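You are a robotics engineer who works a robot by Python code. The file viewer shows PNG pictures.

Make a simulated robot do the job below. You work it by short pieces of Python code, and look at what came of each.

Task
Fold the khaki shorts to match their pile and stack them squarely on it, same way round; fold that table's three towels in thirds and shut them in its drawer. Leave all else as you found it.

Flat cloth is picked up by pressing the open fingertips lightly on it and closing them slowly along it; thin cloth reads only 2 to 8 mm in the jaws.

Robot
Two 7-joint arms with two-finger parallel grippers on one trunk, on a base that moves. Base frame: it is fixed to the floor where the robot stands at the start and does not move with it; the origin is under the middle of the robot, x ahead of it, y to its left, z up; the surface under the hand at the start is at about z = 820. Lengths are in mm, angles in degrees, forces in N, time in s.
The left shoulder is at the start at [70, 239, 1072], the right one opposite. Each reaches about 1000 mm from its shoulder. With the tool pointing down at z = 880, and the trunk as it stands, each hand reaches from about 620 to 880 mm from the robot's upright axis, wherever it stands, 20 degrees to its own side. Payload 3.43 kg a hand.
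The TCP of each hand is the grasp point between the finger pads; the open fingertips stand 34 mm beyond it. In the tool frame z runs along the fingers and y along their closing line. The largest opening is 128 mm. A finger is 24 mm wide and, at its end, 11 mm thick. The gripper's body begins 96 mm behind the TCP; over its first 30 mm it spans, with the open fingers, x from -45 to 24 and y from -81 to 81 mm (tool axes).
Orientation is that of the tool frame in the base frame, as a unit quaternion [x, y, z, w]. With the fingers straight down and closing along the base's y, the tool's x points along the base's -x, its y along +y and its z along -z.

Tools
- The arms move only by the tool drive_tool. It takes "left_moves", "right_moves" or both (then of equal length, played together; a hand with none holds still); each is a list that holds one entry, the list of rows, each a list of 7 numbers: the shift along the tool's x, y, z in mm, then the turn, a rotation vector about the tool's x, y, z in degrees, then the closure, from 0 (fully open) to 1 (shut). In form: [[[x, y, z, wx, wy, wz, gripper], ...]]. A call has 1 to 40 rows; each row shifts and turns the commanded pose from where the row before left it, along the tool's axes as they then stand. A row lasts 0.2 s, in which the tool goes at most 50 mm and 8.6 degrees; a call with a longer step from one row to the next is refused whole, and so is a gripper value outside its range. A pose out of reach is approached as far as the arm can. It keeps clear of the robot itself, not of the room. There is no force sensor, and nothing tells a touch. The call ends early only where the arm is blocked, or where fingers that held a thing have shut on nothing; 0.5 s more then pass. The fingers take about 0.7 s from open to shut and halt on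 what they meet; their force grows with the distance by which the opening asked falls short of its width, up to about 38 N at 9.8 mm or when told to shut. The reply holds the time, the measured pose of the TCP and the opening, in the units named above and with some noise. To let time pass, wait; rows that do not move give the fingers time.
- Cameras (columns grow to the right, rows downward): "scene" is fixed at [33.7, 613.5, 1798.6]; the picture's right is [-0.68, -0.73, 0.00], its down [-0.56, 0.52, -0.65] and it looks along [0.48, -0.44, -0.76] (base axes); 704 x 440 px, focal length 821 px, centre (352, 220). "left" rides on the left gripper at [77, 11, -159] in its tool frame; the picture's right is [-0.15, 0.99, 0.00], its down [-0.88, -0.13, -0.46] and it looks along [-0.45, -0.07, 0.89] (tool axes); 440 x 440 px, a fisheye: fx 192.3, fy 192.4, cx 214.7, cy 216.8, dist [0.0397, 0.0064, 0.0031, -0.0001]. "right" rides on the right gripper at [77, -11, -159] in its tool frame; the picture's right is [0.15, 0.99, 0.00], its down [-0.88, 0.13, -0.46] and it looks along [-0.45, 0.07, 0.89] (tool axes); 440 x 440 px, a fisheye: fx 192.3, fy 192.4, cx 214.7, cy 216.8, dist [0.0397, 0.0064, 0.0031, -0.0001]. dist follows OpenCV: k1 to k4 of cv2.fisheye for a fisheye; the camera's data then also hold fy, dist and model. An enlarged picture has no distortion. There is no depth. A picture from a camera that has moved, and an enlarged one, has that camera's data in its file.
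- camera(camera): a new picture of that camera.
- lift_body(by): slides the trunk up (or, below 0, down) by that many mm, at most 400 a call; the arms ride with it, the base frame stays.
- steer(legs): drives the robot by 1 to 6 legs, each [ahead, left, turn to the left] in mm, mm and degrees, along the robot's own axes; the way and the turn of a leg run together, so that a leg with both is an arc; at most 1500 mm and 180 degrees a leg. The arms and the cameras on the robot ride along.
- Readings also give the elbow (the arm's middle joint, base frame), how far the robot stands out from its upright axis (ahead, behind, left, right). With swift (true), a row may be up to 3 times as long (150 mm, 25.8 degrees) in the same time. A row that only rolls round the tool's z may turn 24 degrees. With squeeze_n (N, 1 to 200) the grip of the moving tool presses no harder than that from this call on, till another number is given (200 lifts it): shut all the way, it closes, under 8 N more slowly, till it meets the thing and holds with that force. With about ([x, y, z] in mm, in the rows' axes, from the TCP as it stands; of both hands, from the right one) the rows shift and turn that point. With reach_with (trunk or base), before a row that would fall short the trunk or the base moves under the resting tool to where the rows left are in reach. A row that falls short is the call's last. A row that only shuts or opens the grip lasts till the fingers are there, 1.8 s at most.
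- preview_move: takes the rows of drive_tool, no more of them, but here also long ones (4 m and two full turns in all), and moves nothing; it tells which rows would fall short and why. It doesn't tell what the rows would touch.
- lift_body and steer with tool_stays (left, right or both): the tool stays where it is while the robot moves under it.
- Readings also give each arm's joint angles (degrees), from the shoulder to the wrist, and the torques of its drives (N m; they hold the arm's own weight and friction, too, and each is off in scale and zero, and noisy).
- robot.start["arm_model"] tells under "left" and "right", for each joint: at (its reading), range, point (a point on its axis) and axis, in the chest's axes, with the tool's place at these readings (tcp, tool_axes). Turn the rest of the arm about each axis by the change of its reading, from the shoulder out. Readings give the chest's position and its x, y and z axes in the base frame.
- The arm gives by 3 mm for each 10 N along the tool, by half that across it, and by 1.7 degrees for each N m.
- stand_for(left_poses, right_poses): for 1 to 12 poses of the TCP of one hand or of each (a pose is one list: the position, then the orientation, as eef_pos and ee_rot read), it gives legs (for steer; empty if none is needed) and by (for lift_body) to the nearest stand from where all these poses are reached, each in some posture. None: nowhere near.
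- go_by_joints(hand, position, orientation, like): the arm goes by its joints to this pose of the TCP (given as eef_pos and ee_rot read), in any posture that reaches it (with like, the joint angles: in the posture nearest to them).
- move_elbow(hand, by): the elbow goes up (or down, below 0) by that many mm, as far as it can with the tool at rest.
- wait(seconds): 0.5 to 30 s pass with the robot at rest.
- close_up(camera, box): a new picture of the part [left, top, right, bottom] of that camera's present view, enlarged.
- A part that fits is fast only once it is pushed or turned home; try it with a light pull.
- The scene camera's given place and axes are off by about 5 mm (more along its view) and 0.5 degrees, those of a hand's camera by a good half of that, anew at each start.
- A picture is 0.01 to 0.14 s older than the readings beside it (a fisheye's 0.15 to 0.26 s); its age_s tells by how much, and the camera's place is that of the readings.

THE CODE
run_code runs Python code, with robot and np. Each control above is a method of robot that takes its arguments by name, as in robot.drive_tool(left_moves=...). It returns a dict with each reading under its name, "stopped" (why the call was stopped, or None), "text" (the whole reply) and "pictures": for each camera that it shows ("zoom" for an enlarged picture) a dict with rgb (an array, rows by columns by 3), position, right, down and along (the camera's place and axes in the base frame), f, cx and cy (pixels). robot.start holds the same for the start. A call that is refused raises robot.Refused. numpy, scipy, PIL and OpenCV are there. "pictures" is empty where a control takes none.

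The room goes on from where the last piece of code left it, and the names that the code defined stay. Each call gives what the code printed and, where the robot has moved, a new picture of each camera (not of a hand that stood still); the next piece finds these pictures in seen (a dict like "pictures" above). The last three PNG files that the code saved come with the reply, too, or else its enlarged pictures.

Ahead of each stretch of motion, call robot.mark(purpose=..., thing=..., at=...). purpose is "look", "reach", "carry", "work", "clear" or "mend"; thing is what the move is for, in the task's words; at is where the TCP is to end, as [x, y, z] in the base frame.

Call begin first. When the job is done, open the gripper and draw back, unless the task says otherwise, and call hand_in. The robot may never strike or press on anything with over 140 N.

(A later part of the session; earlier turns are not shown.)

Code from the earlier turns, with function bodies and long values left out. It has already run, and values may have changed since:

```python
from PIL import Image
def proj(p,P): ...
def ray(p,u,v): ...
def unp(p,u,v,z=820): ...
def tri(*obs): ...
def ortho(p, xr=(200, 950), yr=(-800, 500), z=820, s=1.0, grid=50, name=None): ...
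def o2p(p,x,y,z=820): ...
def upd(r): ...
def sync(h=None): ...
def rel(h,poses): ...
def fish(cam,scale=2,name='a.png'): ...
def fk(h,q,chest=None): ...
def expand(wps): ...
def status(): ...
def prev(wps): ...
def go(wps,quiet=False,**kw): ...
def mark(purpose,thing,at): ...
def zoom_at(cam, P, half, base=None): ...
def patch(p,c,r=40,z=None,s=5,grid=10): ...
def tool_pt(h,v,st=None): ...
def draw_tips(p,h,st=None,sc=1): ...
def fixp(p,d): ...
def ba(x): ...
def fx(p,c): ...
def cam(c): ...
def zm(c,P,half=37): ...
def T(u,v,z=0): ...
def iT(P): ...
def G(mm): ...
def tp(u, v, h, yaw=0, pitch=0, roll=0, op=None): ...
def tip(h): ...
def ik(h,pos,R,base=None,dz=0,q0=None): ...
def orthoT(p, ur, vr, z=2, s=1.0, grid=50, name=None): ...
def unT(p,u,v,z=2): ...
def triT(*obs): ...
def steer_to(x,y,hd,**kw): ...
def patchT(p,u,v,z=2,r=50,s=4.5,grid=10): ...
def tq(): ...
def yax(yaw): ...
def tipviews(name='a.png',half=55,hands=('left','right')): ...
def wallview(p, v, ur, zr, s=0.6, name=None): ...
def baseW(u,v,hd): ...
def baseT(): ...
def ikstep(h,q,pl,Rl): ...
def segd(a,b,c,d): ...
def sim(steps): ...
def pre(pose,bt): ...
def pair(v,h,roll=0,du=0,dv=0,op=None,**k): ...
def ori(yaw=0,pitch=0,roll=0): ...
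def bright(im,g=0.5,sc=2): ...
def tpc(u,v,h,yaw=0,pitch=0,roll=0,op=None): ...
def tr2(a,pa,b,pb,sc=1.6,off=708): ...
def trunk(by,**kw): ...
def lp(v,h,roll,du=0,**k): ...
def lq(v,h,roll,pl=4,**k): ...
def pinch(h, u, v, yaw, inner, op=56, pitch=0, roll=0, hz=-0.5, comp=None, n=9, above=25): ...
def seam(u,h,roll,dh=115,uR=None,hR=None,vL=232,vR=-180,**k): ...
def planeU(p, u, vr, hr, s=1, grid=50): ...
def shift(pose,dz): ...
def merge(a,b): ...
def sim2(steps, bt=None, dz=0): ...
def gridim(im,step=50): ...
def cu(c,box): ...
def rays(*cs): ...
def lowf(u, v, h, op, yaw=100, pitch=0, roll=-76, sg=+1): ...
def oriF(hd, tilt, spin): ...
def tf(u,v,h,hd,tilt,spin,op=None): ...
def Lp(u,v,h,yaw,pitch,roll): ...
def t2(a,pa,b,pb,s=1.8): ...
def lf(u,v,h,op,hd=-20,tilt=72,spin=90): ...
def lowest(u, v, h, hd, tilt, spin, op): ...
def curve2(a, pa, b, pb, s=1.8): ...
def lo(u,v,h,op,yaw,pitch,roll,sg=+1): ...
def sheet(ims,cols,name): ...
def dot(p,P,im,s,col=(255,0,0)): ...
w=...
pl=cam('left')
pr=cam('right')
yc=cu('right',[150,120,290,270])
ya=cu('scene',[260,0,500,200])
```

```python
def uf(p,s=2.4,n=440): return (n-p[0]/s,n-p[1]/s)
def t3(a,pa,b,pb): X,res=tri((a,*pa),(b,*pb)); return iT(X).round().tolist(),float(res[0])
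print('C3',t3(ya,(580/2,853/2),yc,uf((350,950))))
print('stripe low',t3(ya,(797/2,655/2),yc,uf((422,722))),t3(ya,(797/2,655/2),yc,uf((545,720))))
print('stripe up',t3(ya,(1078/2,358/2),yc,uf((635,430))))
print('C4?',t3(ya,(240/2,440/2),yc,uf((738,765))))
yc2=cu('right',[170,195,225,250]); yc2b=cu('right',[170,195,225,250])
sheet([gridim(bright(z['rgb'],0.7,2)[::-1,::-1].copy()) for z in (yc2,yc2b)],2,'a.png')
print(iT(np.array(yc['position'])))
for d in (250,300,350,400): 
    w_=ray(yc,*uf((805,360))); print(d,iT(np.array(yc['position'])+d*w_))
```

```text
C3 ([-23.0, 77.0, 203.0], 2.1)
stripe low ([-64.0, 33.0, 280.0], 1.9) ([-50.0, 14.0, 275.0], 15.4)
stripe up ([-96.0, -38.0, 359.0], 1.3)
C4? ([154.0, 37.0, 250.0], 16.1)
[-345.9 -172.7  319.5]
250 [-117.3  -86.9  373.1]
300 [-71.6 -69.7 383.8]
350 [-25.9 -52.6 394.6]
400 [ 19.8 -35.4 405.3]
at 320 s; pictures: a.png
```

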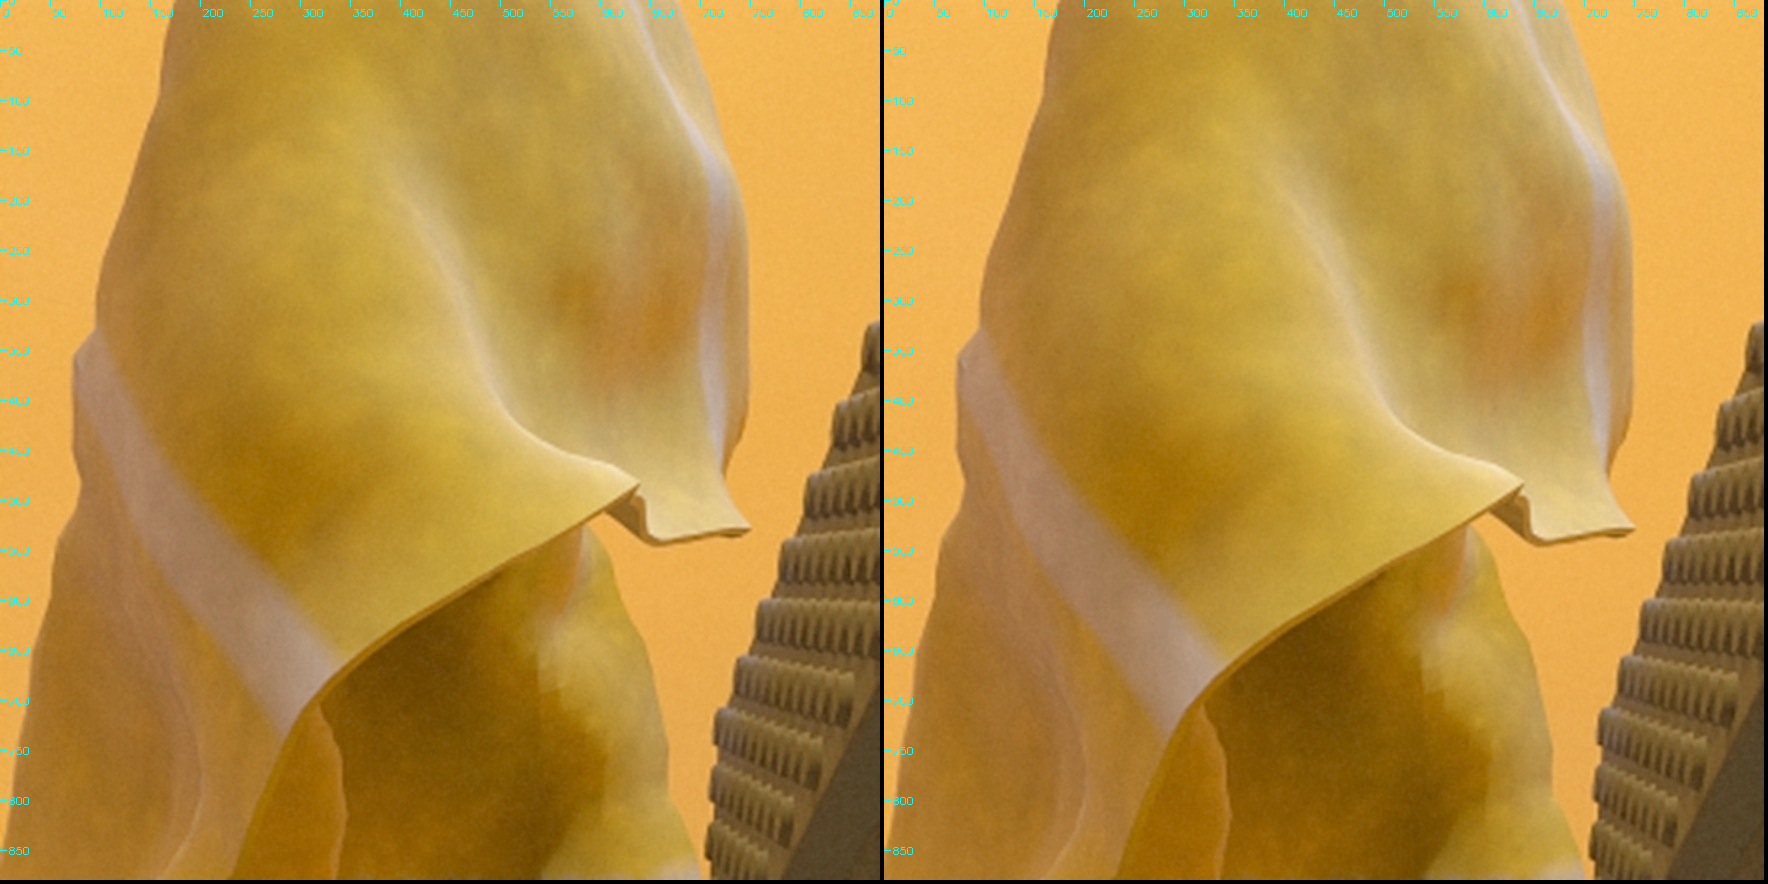

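```python
w=[{'right':tf(-120,-165,395,62,80,0,60),'v':35}]
sim([('arms',w)]); prev(w)
mark('reach','yellow towel second corner',w[-1]['right'][0])
go(w)
yd=zm('right',T(-65,-65,390),42)
Image.fromarray(gridim(bright(yd['rgb'],0.7,2.4)[::-1,::-1].copy())).save('a.png')
```

```text
gap 256 vmin -721 | r e0 q[72, 50, -61, 112, 92, -29, -6] el[-438, -656, 336]
5 rows: every row is in reach
left [577.1, 88.5, 1490.3] err [ 0.9 -0.4 -0.2] 0.2 open 2.0 elbow [173.0, 327.0, 1430.0] q [119.4, 29.0, -82.7, 88.2, 52.6, -75.3, 121.6]
right [472.5, -160.6, 1221.0] err [ 0.9 -1.2  0.1] 0.1 open 59.7 elbow [201.0, -641.0, 1152.0] q [70.6, 49.7, -58.2, 112.4, 91.2, -30.2, -6.6]
chest [-194.5, -123.7, 1234.8] base [-200.4, -123.6, 4.7] t 321.3
at 321 s; pictures: scene, right, a.png
```

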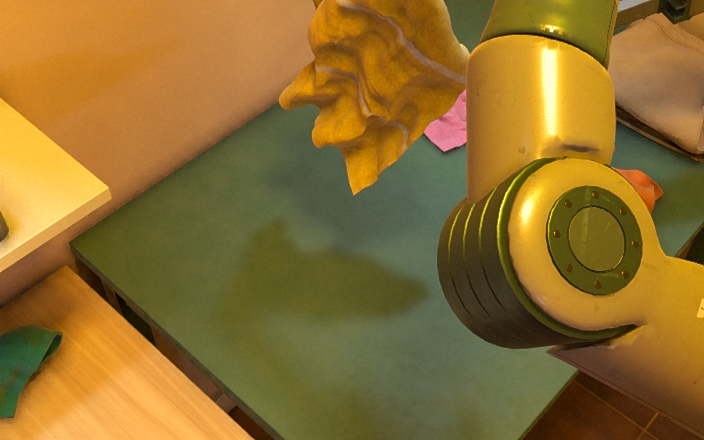

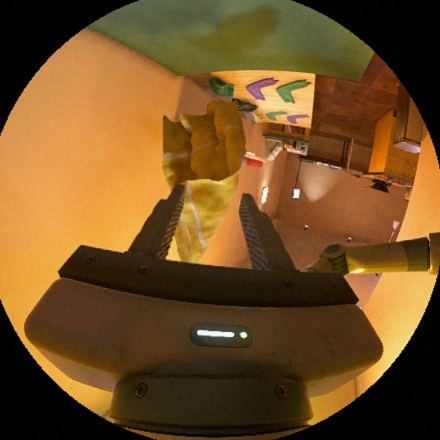

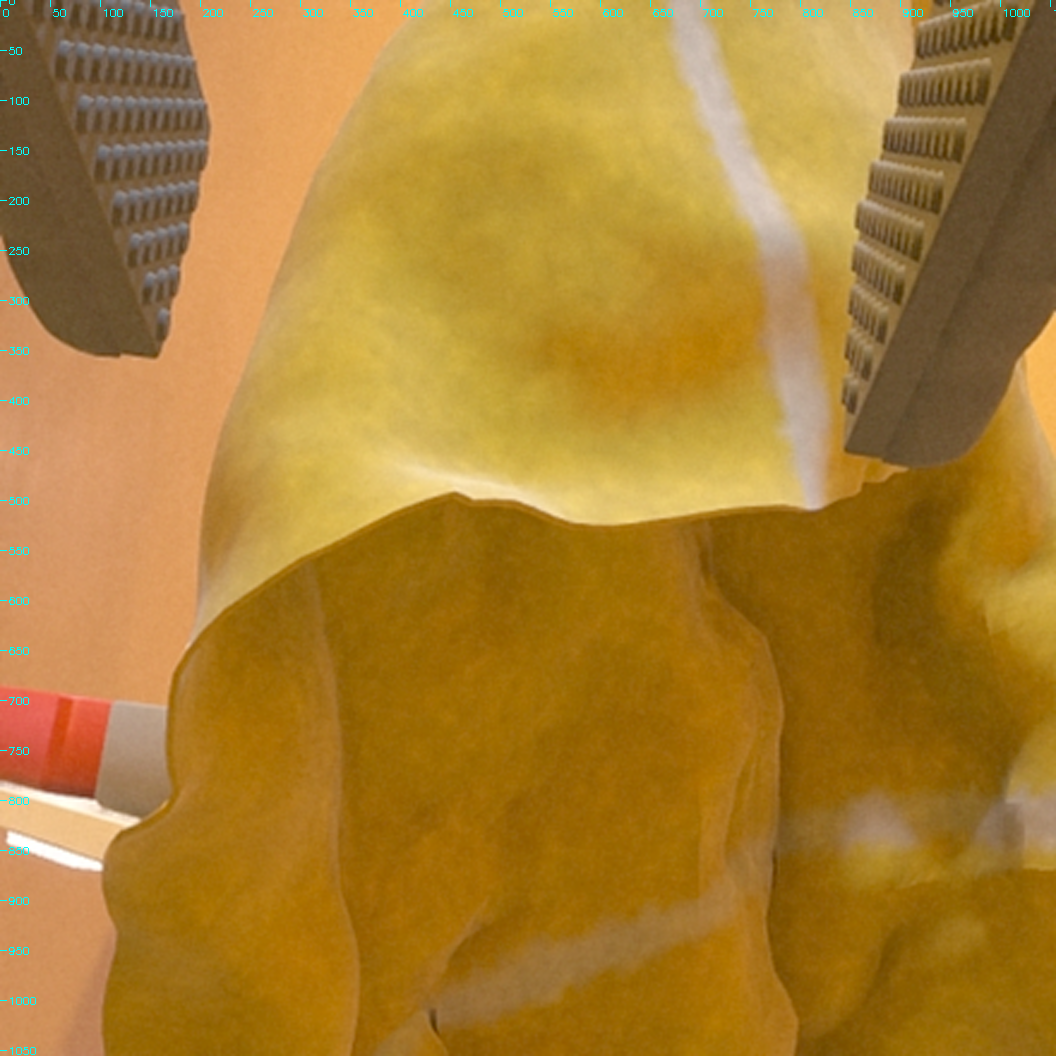

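```python
ye=cu('right',[130,90,280,270])
Image.fromarray(gridim(bright(ye['rgb'],0.7,2.4)[::-1,::-1].copy())).save('a.png')
print('3rd stripe end',t3(yc2,uf((720,475),2),yd,uf((815,510))), t3(yc2,uf((745,530),2),yd,uf((815,510))))
print('kink',t3(yc2,uf((638,485),2),yd,uf((455,492))))
print('2nd stripe end',t3(yc2,uf((310,700),2),yd,uf((190,640))))
```

```text
3rd stripe end ([-3.0, -40.0, 404.0], 2.9) ([-5.0, -44.0, 400.0], 0.4)
kink ([-74.0, -58.0, 389.0], 1.2)
2nd stripe end ([-101.0, -40.0, 363.0], 2.9)
at 321 s; pictures: a.png
```

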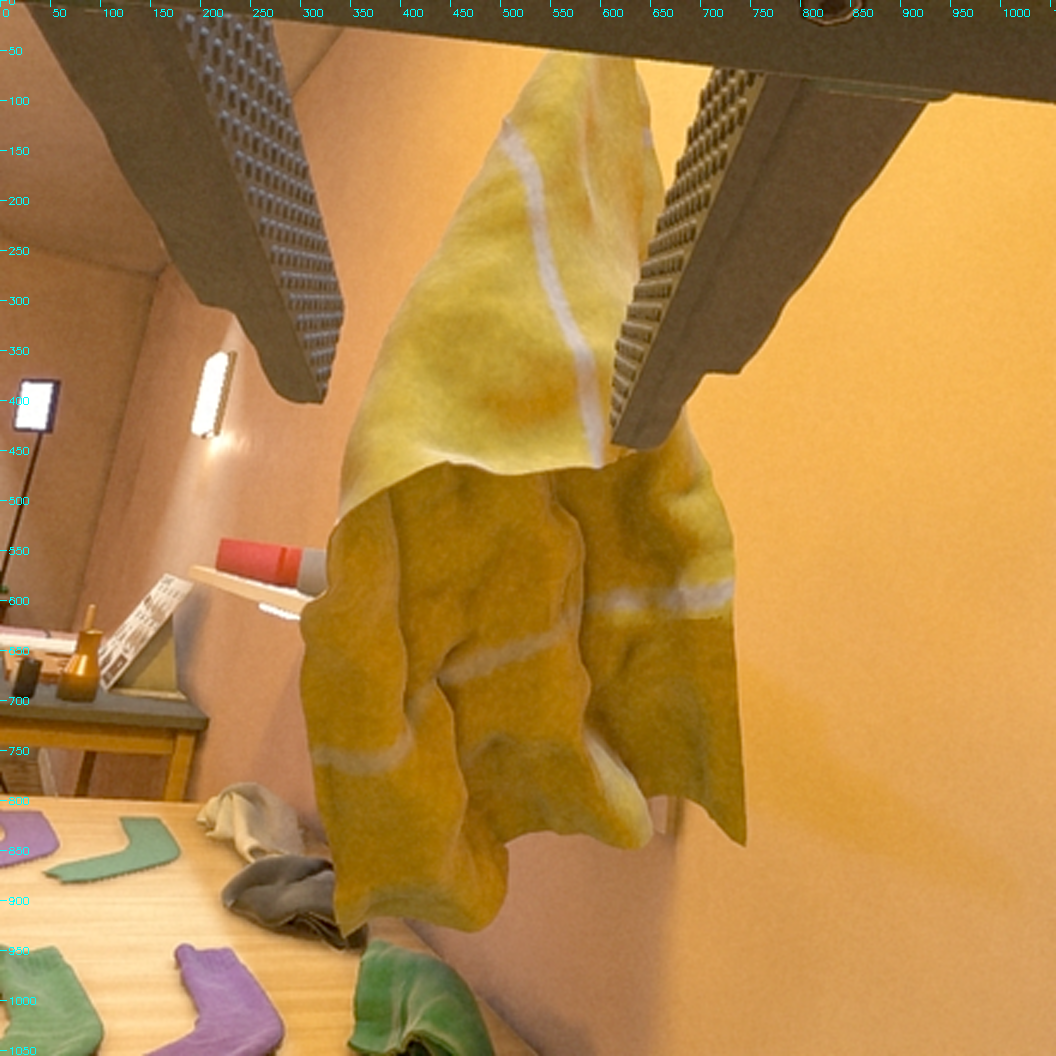

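```python
w=[{'left':tf(-50,50,600,-55,60,60),'v':35},{'left':tf(-120,50,540,-108,50,60),'v':35}]
sim([('arms',w)]); prev(w)
w=[{'left':tf(-50,60,600,-50,60,50),'v':35},{'left':tf(-130,70,540,-85,50,30),'v':35}]
sim([('arms',w)]); prev(w)
sim([('arms',[{'right':tf(-125,-60,290,85,80,0,60)}])])
```

```text
gap 282 vmin -720 | l e0 q[108, 41, -67, 76, 110, -68, 48] el[-408, 390, 529]
  gap 239 vmin -720 | l e0 q[109, 24, -71, 37, 134, -113, -9] el[-351, 278, 552]
14 rows: every row is in reach
  gap 289 vmin -720 | l e0 q[109, 43, -69, 80, 107, -66, 44] el[-419, 401, 534]
  gap 256 vmin -720 | l e0 q[103, 39, -62, 68, 125, -93, -10] el[-394, 382, 507]
14 rows: every row is in reach
  gap 295 vmin -698 | r e0 q[60, 31, -53, 92, 118, -47, -51] el[-386, -545, 239]
at 321 s; pictures: scene
```

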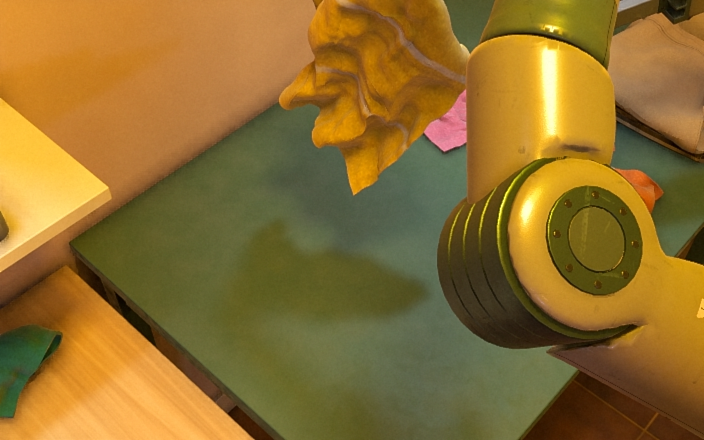

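```python
w=[{'left':tf(-50,60,600,-50,60,50),'right':tf(-140,-160,345,66,80,0,60),'v':35,'w':7},{'left':tf(-130,70,540,-85,50,30),'right':tf(-160,-140,310,70,80,0,60),'v':35,'w':7}]
prev(w)
mark('reach','yellow towel second corner',w[-1]['right'][0])
go(w)
import time; time.sleep(2)
pr=cam('right'); ps=cam('scene'); pl=cam('left')
ye=cu('right',[130,90,300,270]); ya=zm('scene',T(-130,50,300),130)
sheet([gridim(bright(ye['rgb'],0.7,2)[::-1,::-1].copy()),gridim(bright(ya['rgb'],0.8,1.5))],2,'a.png')
```

```text
17 rows: every row is in reach
left [453.3, 131.1, 1381.7] err [ 0.5  0.6 -0.2] 0.1 open 2.0 elbow [165.0, 398.0, 1330.0] q [103.2, 39.5, -61.3, 69.1, 124.9, -92.5, -9.8]
right [434.4, -139.2, 1134.9] err [ 0.2 -0.1 -1. ] 0.2 open 59.7 elbow [184.0, -635.0, 1094.0] q [59.1, 48.4, -56.6, 113.4, 101.5, -28.8, -26.4]
chest [-194.4, -123.0, 1234.3] base [-200.4, -123.6, 4.7] t 325.5
at 328 s; pictures: scene, right, left, a.png
```

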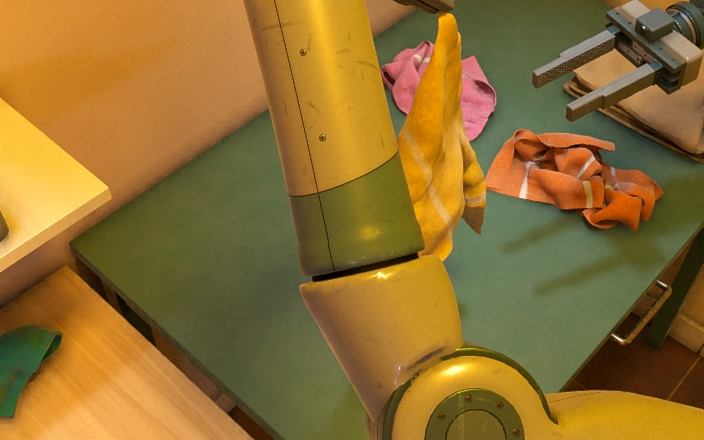

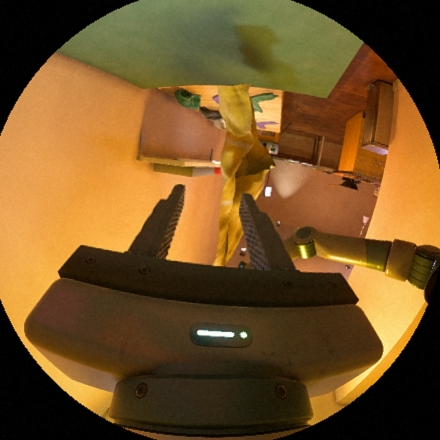

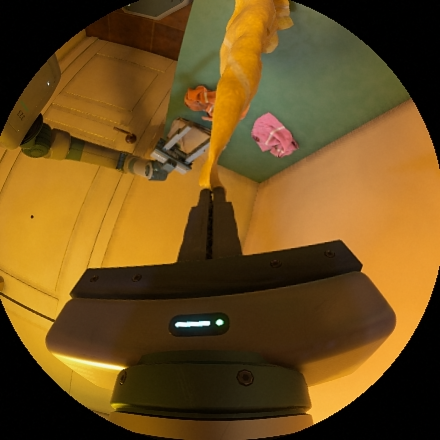

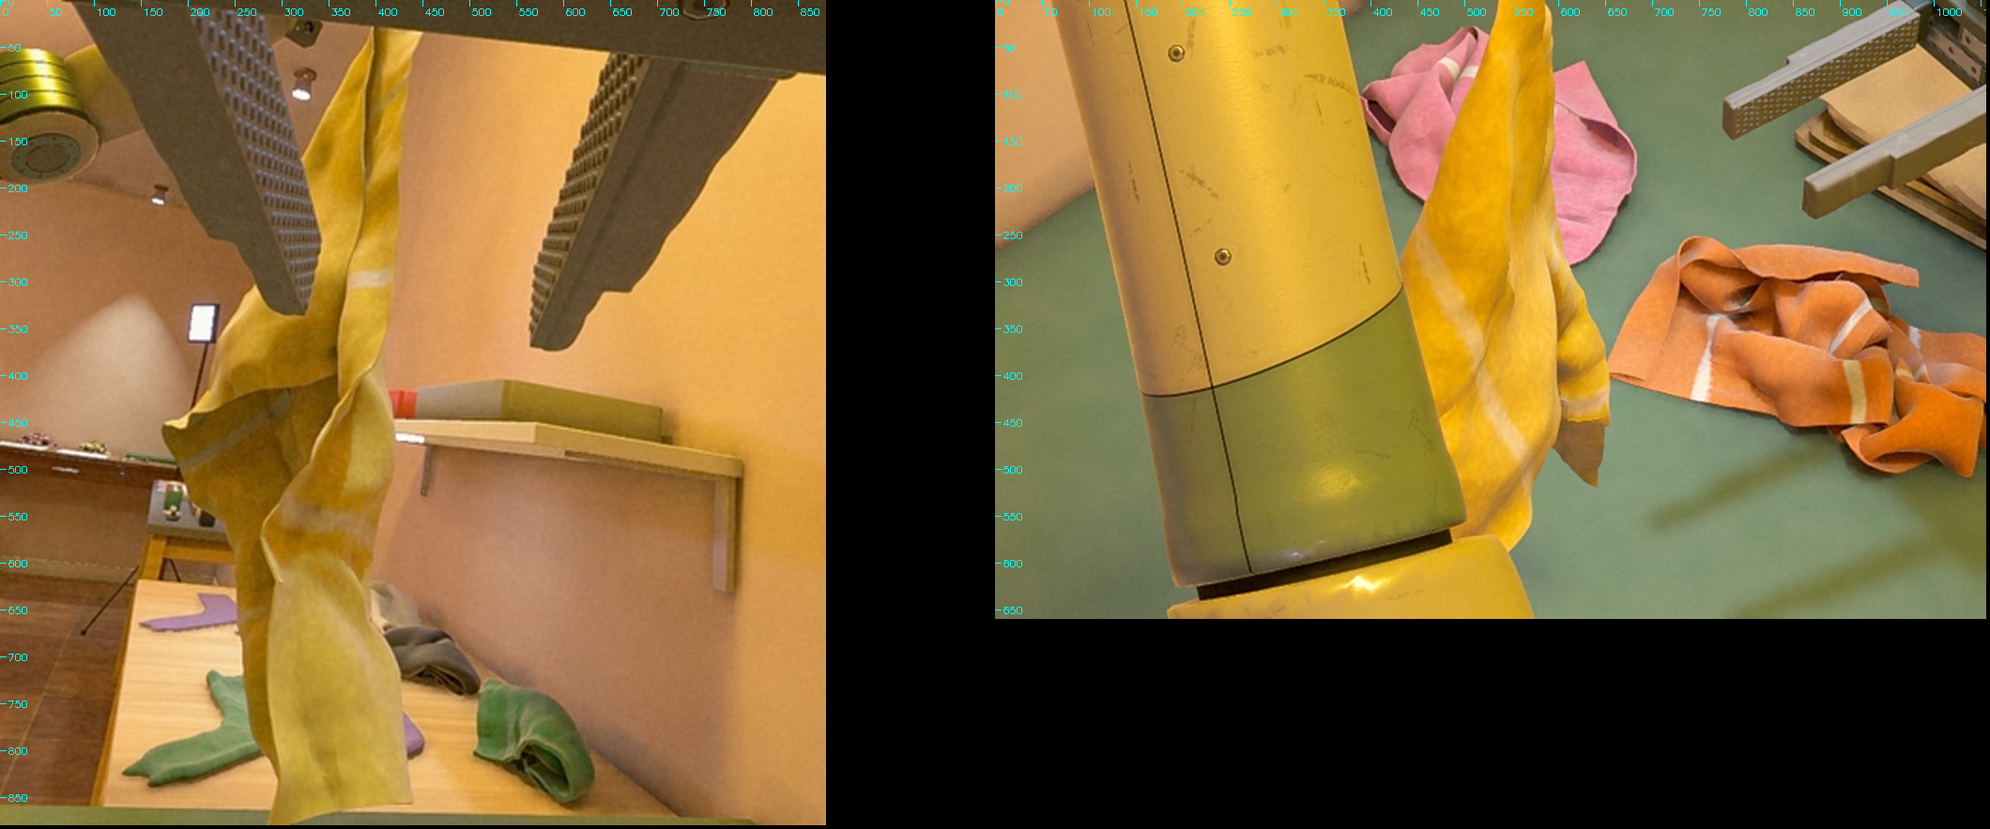

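```python
ye=cu('right',[205,140,285,220]); ya=zm('scene',T(-140,50,290),45); yl=cu('left',[200,0,300,100])
sheet([gridim(bright(ye['rgb'],0.7,2)[::-1,::-1].copy()),gridim(bright(yl['rgb'],0.8,2))],2,'a.png')
Image.fromarray(gridim(bright(ya['rgb'],0.9,2))).save('b.png')
```

```text
at 330 s; pictures: a.png, b.png
```

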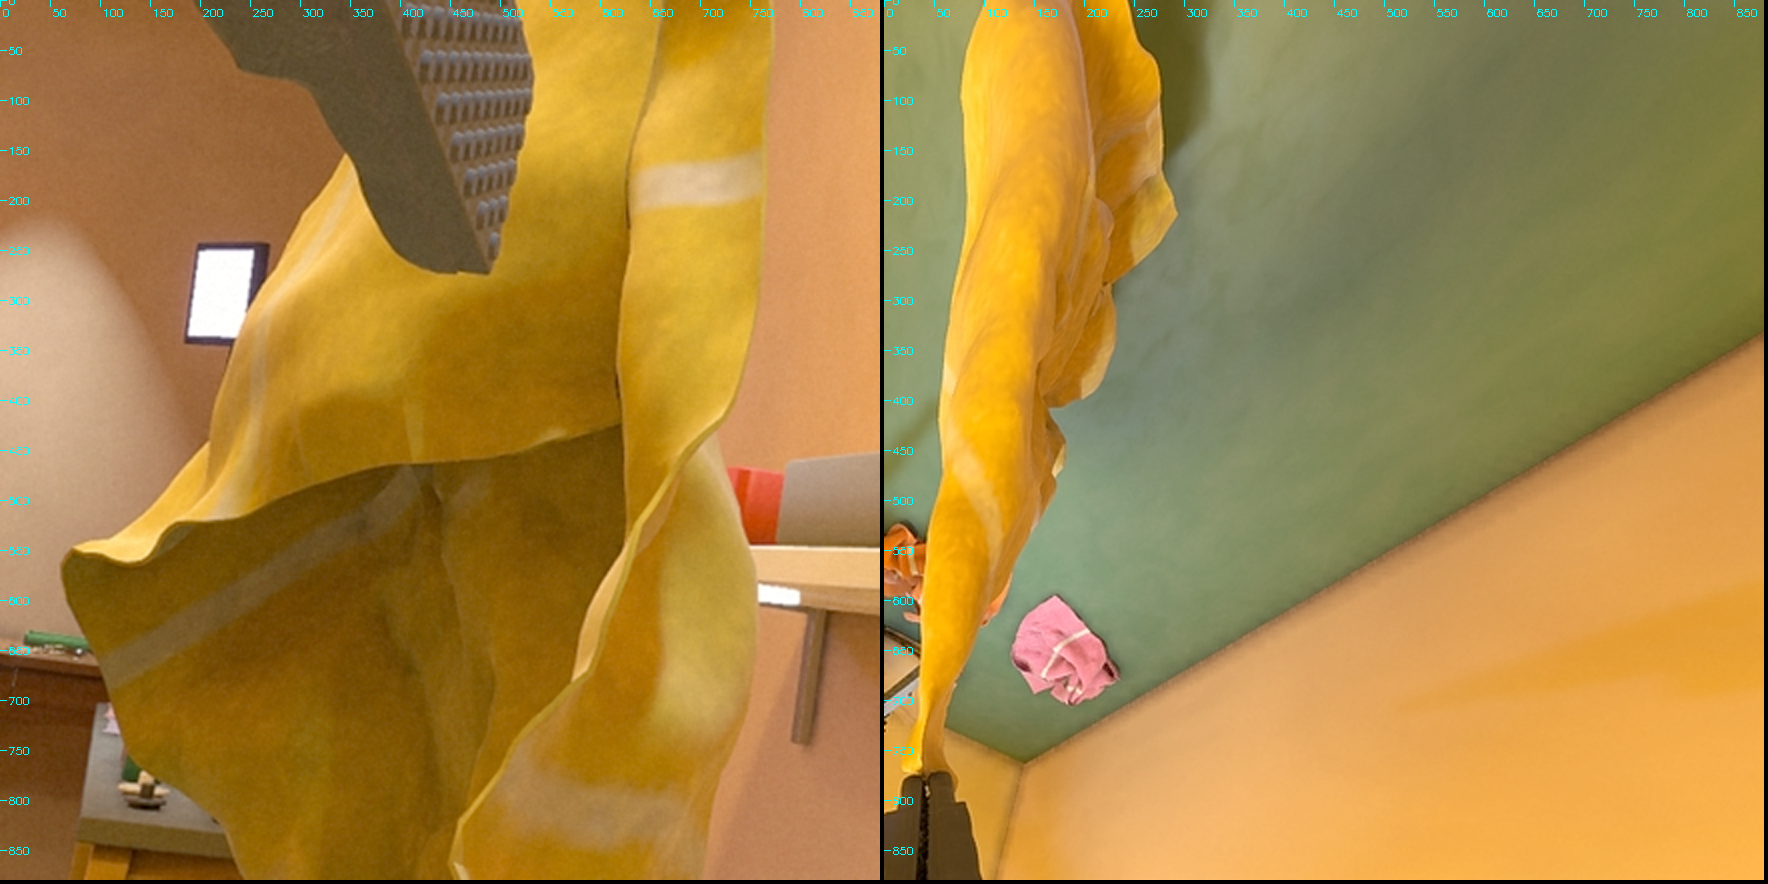

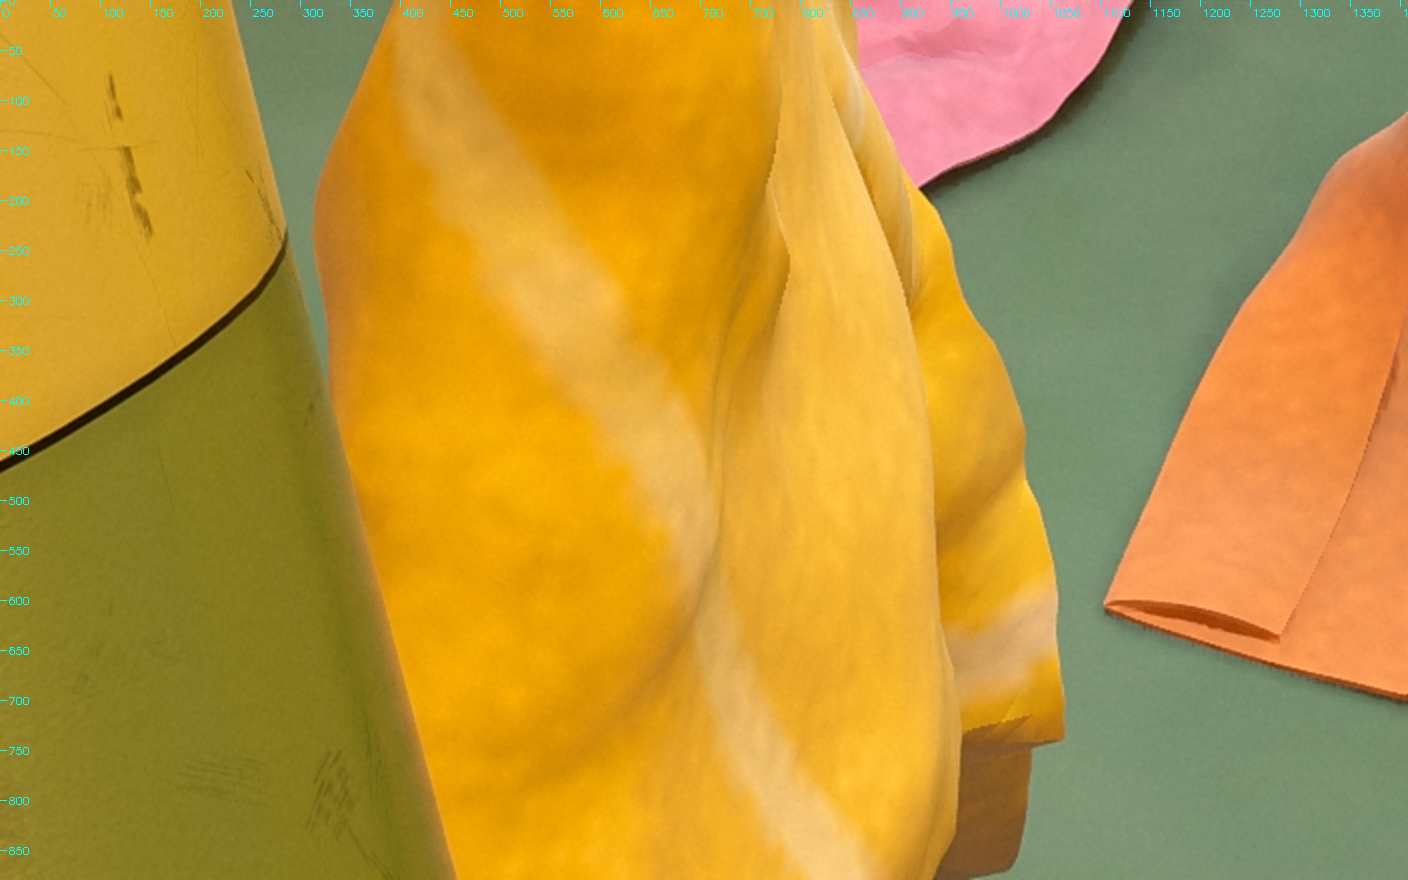

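```python
ye=cu('right',[195,70,285,160]); ya=zm('scene',T(-120,0,170),45)
sheet([gridim(bright(ye['rgb'],0.7,1.8)[::-1,::-1].copy()),gridim(bright(ya['rgb'],0.9,1.6))],2,'a.png')
print(1990/(2*(int(704*1.6)+4)))
```

```text
0.8805309734513275
at 330 s; pictures: a.png
```

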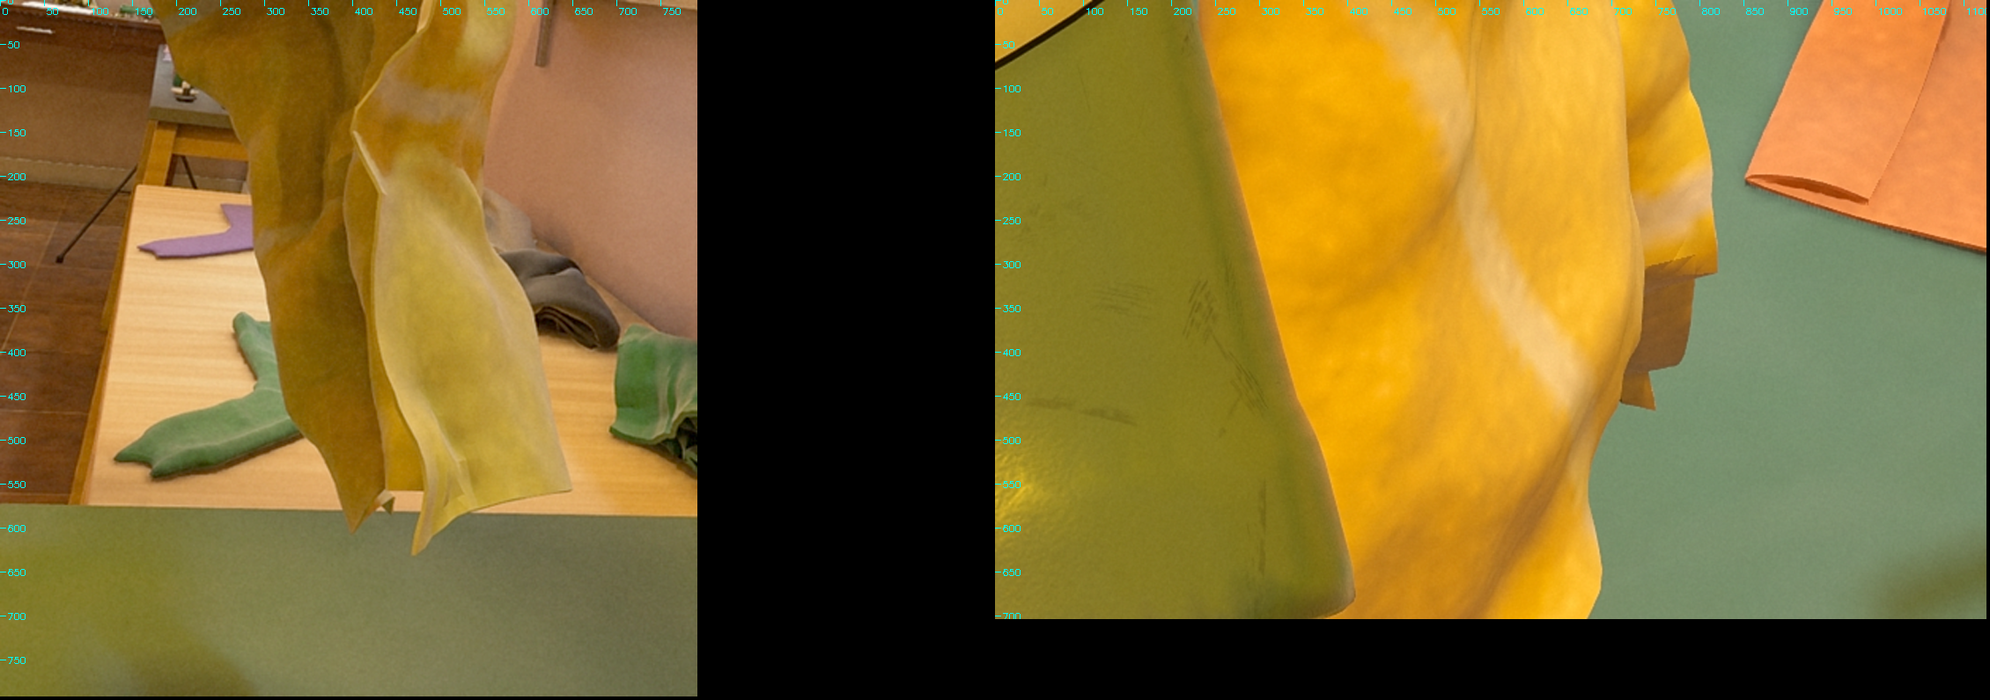

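```python
upd(robot.wait(seconds=3))
ye=cu('right',[195,70,285,160]); ya=zm('scene',T(-120,0,170),45)
Image.fromarray(gridim(bright(ye['rgb'],0.7,2)[::-1,::-1].copy())).save('a.png')
Image.fromarray(gridim(bright(ya['rgb'],0.9,2))).save('b.png')
```

```text
at 333 s; pictures: scene, a.png, b.png
```

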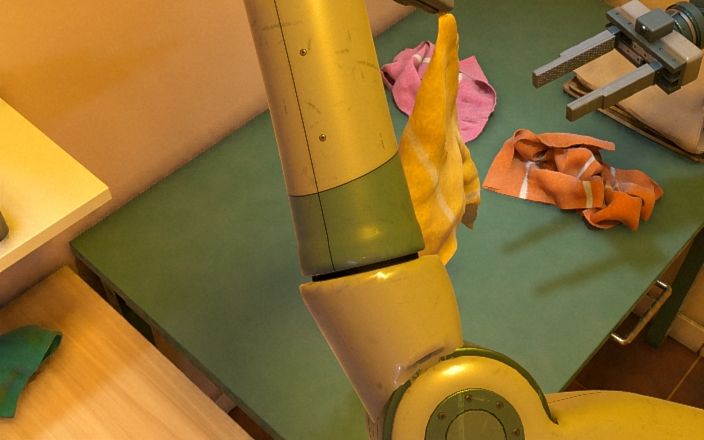

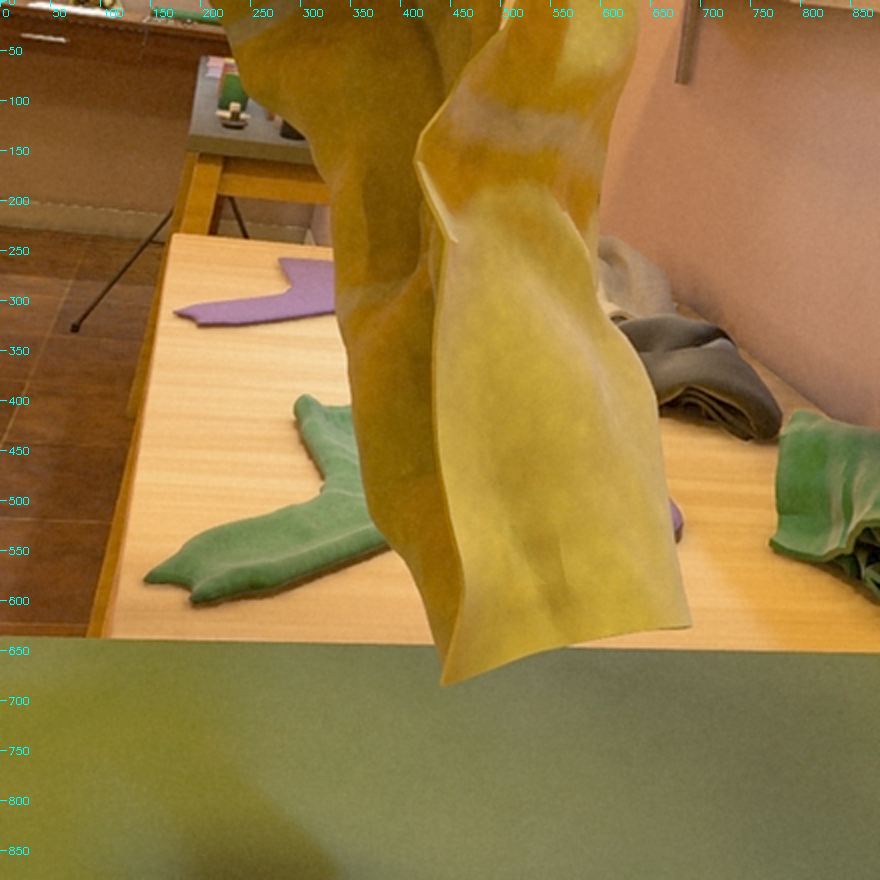

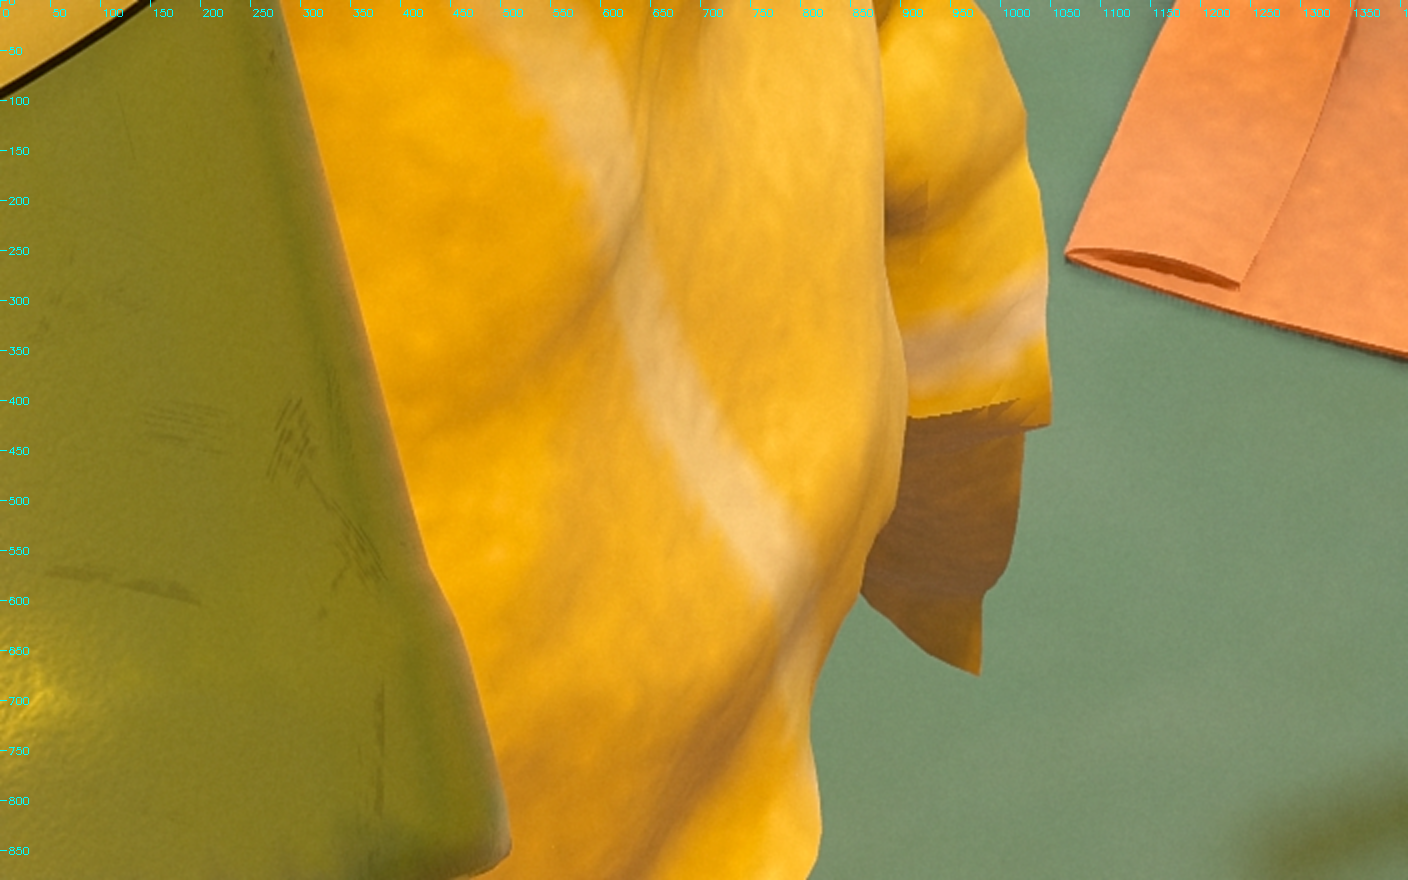

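```python
print('C4',t3(ya,(978/2,676/2),ye,uf((445,685),2)))
print('edge kink',t3(ya,(1050/2,425/2),ye,uf((418,160),2)))
print('bottom pt',[iT(np.array(ye['position'])+d*ray(ye,*uf((690,628),2))).round().tolist() for d in (300,330,360)])
fr=[]
for i in range(4):
    fr.append(cu('right',[195,70,285,160])['rgb'][::-1,::-1]); robot.wait(seconds=0.5)
sheet(fr,4,'a.png'); upd(robot.wait(seconds=0.5))
```

```text
C4 ([-146.0, -30.0, 136.0], 1.6)
edge kink ([-165.0, -2.0, 225.0], 1.7)
bottom pt [[-112.0, -71.0, 163.0], [-101.0, -45.0, 153.0], [-90.0, -19.0, 142.0]]
at 336 s; pictures: scene, a.png
```

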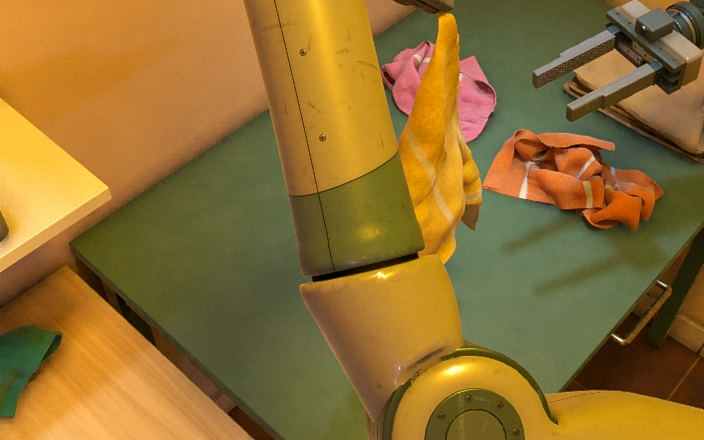

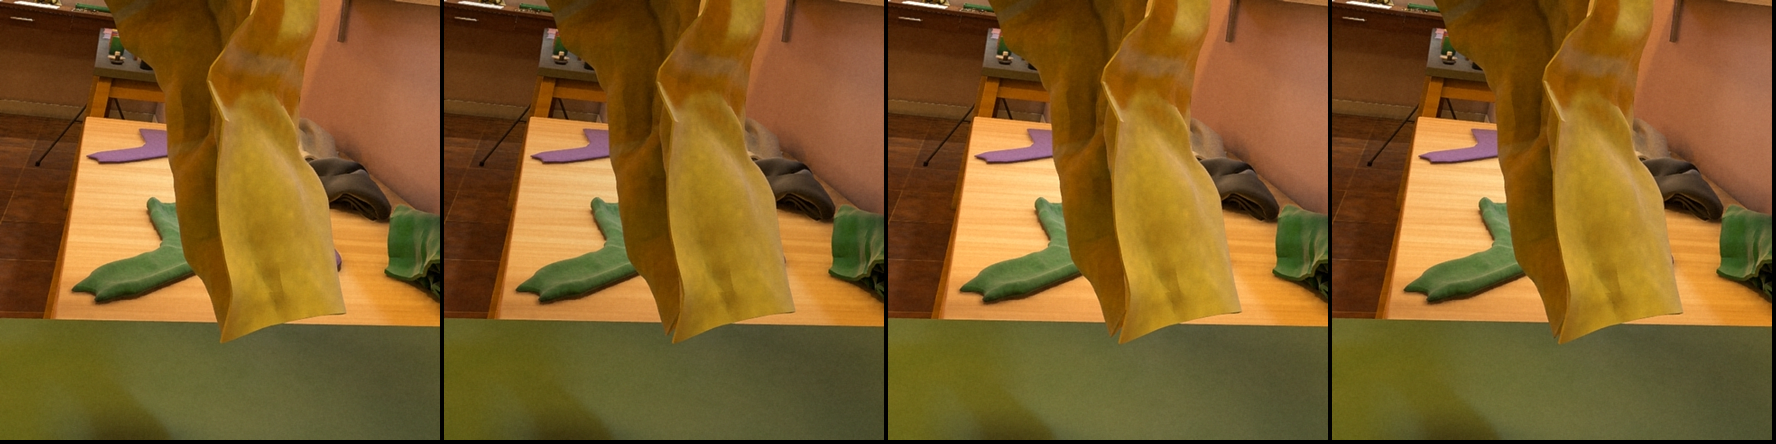

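```python
w=[{'right':tf(-185,-110,220,52,77,0,60),'v':40},{'right':tf(-172,-58,158,38,76,0,60),'v':30}]
sim([('arms',w)]); prev(w)
mark('reach','yellow towel second corner',tf(-120,-18,150,38,76,0)[0])
go(w)
yf=zm('right',T(-140,-28,145),45); ya=zm('scene',T(-140,-28,150),30)
Image.fromarray(gridim(bright(yf['rgb'],0.7,2)[::-1,::-1].copy())).save('a.png')
Image.fromarray(gridim(bright(ya['rgb'],0.9,1.5))).save('b.png')
```

```text
gap 307 vmin -715 | r e0 q[41, 40, -51, 128, 35, -40, 26] el[-484, -604, 165]
  gap 348 vmin -632 | r e0 q[29, 23, -49, 126, 6, -54, 33] el[-509, -490, 68]
6 rows: every row is in reach
left [453.5, 132.4, 1381.4] err [ 0.7  1.9 -0.5] 0.1 open 2.0 elbow [165.0, 398.0, 1330.0] q [103.1, 39.5, -61.4, 69.2, 124.8, -92.4, -9.9]
right [400.3, -48.0, 985.6] err [-0.3  0.3 -0.6] 0.4 open 59.7 elbow [108.0, -478.0, 887.0] q [27.6, 22.1, -47.3, 125.3, 7.4, -53.2, 29.7]
chest [-195.1, -122.1, 1235.9] base [-200.4, -123.6, 4.7] t 338.2
at 338 s; pictures: scene, right, a.png, b.png
```

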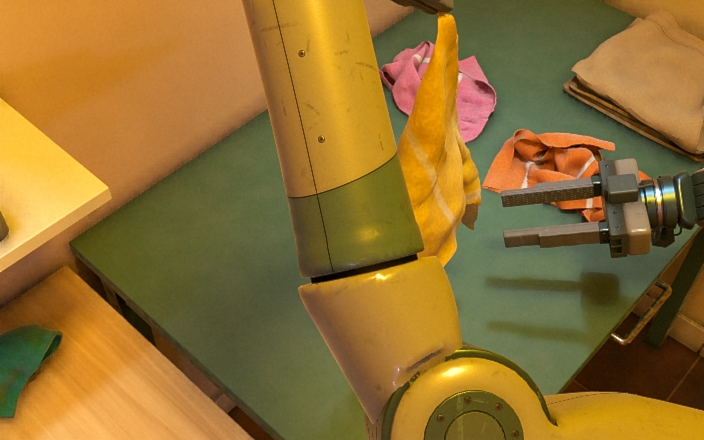

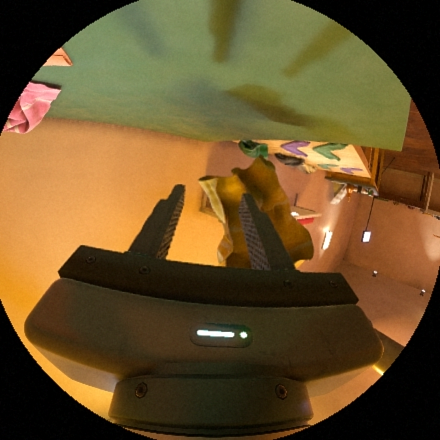

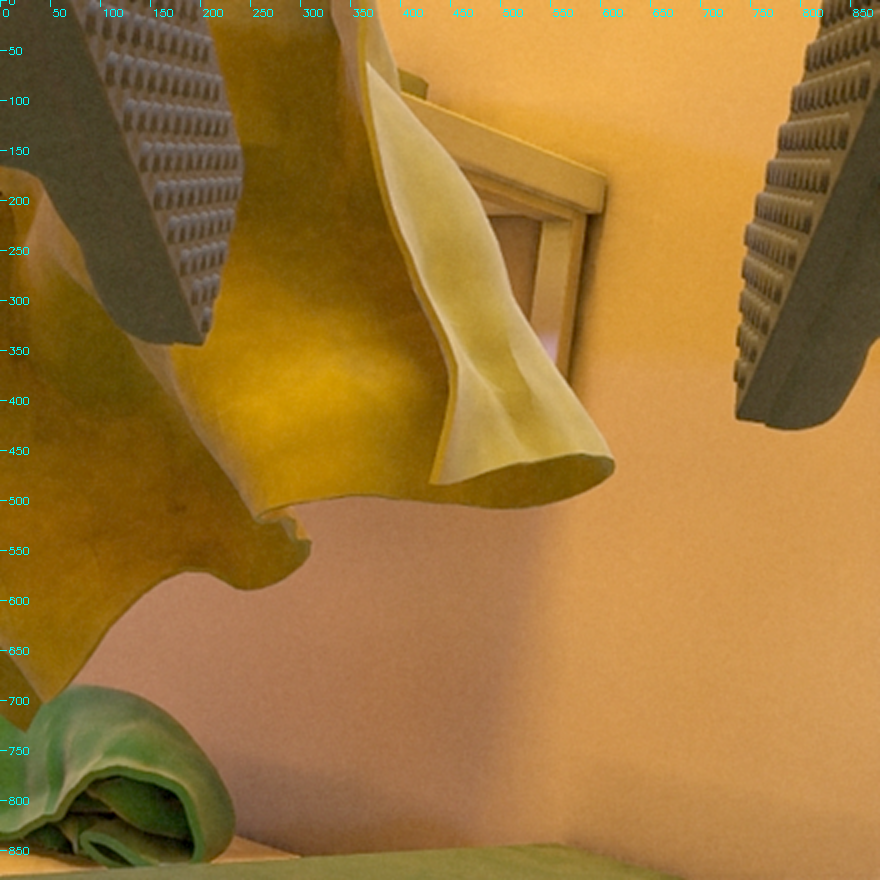

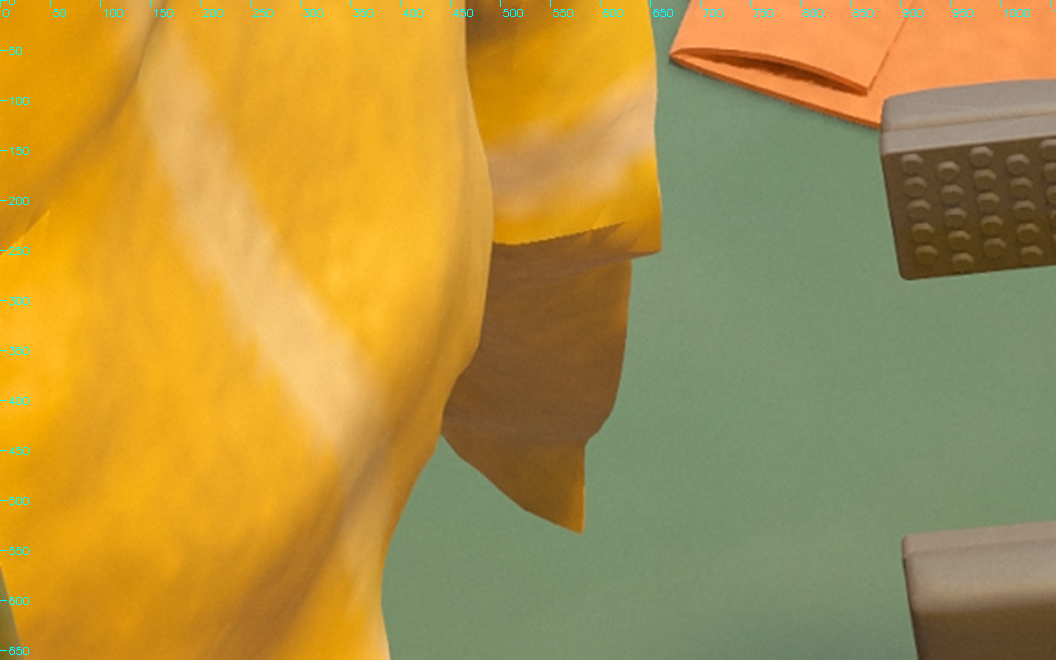

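```python
c4=t3(ya,(582/1.5,532/1.5),yf,uf((432,485),2)); print(c4, t3(ya,(525/1.5,510/1.5),yf,uf((490,470),2)), t3(ya,(588/1.5,442/1.5),yf,uf((455,365),2)))
w=[{'right':tf(-120,-21,149,30,80,0,50),'v':16},{'right':tf(-120,-21,149,30,80,0,0),'n':4},{'right':(None,None,None),'n':1}]
sim([('arms',w)]); prev(w)
go(w)
yf=zm('right',tool_pt('right',(0,0,30)),45); ya=zm('scene',T(-130,-24,150),30)
sheet([bright(yf['rgb'],0.7,1.6)[::-1,::-1],bright(ya['rgb'],0.9,1.4)],2,'a.png')
```

```text
([-147.0, -31.0, 135.0], 0.9) ([-139.0, -31.0, 136.0], 3.6) ([-146.0, -31.0, 151.0], 1.0)
  gap 348 vmin -531 | r e0 q[26, 11, -46, 114, -7, -51, 32] el[-520, -401, 39]
  gap 348 vmin -466 | r e0 q[26, 11, -46, 114, -7, -51, 32] el[-520, -401, 39]
  gap 348 vmin -466 | r e0 q[26, 11, -46, 114, -7, -51, 32] el[-520, -401, 39]
10 rows: every row is in reach
left [453.6, 132.4, 1381.2] err [ 0.8  1.9 -0.7] 0.1 open 2.0 elbow [165.0, 398.0, 1330.0] q [103.1, 39.5, -61.4, 69.2, 124.8, -92.4, -9.9]
right [446.0, -3.9, 974.4] err [-0.3  0.2 -0.5] 0.3 open 2.0 elbow [98.0, -396.0, 863.0] q [25.6, 10.6, -45.7, 114.4, -7.1, -50.0, 31.1]
chest [-194.9, -121.7, 1235.9] base [-200.4, -123.6, 4.7] t 341.2
at 341 s; pictures: scene, right, a.png
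```

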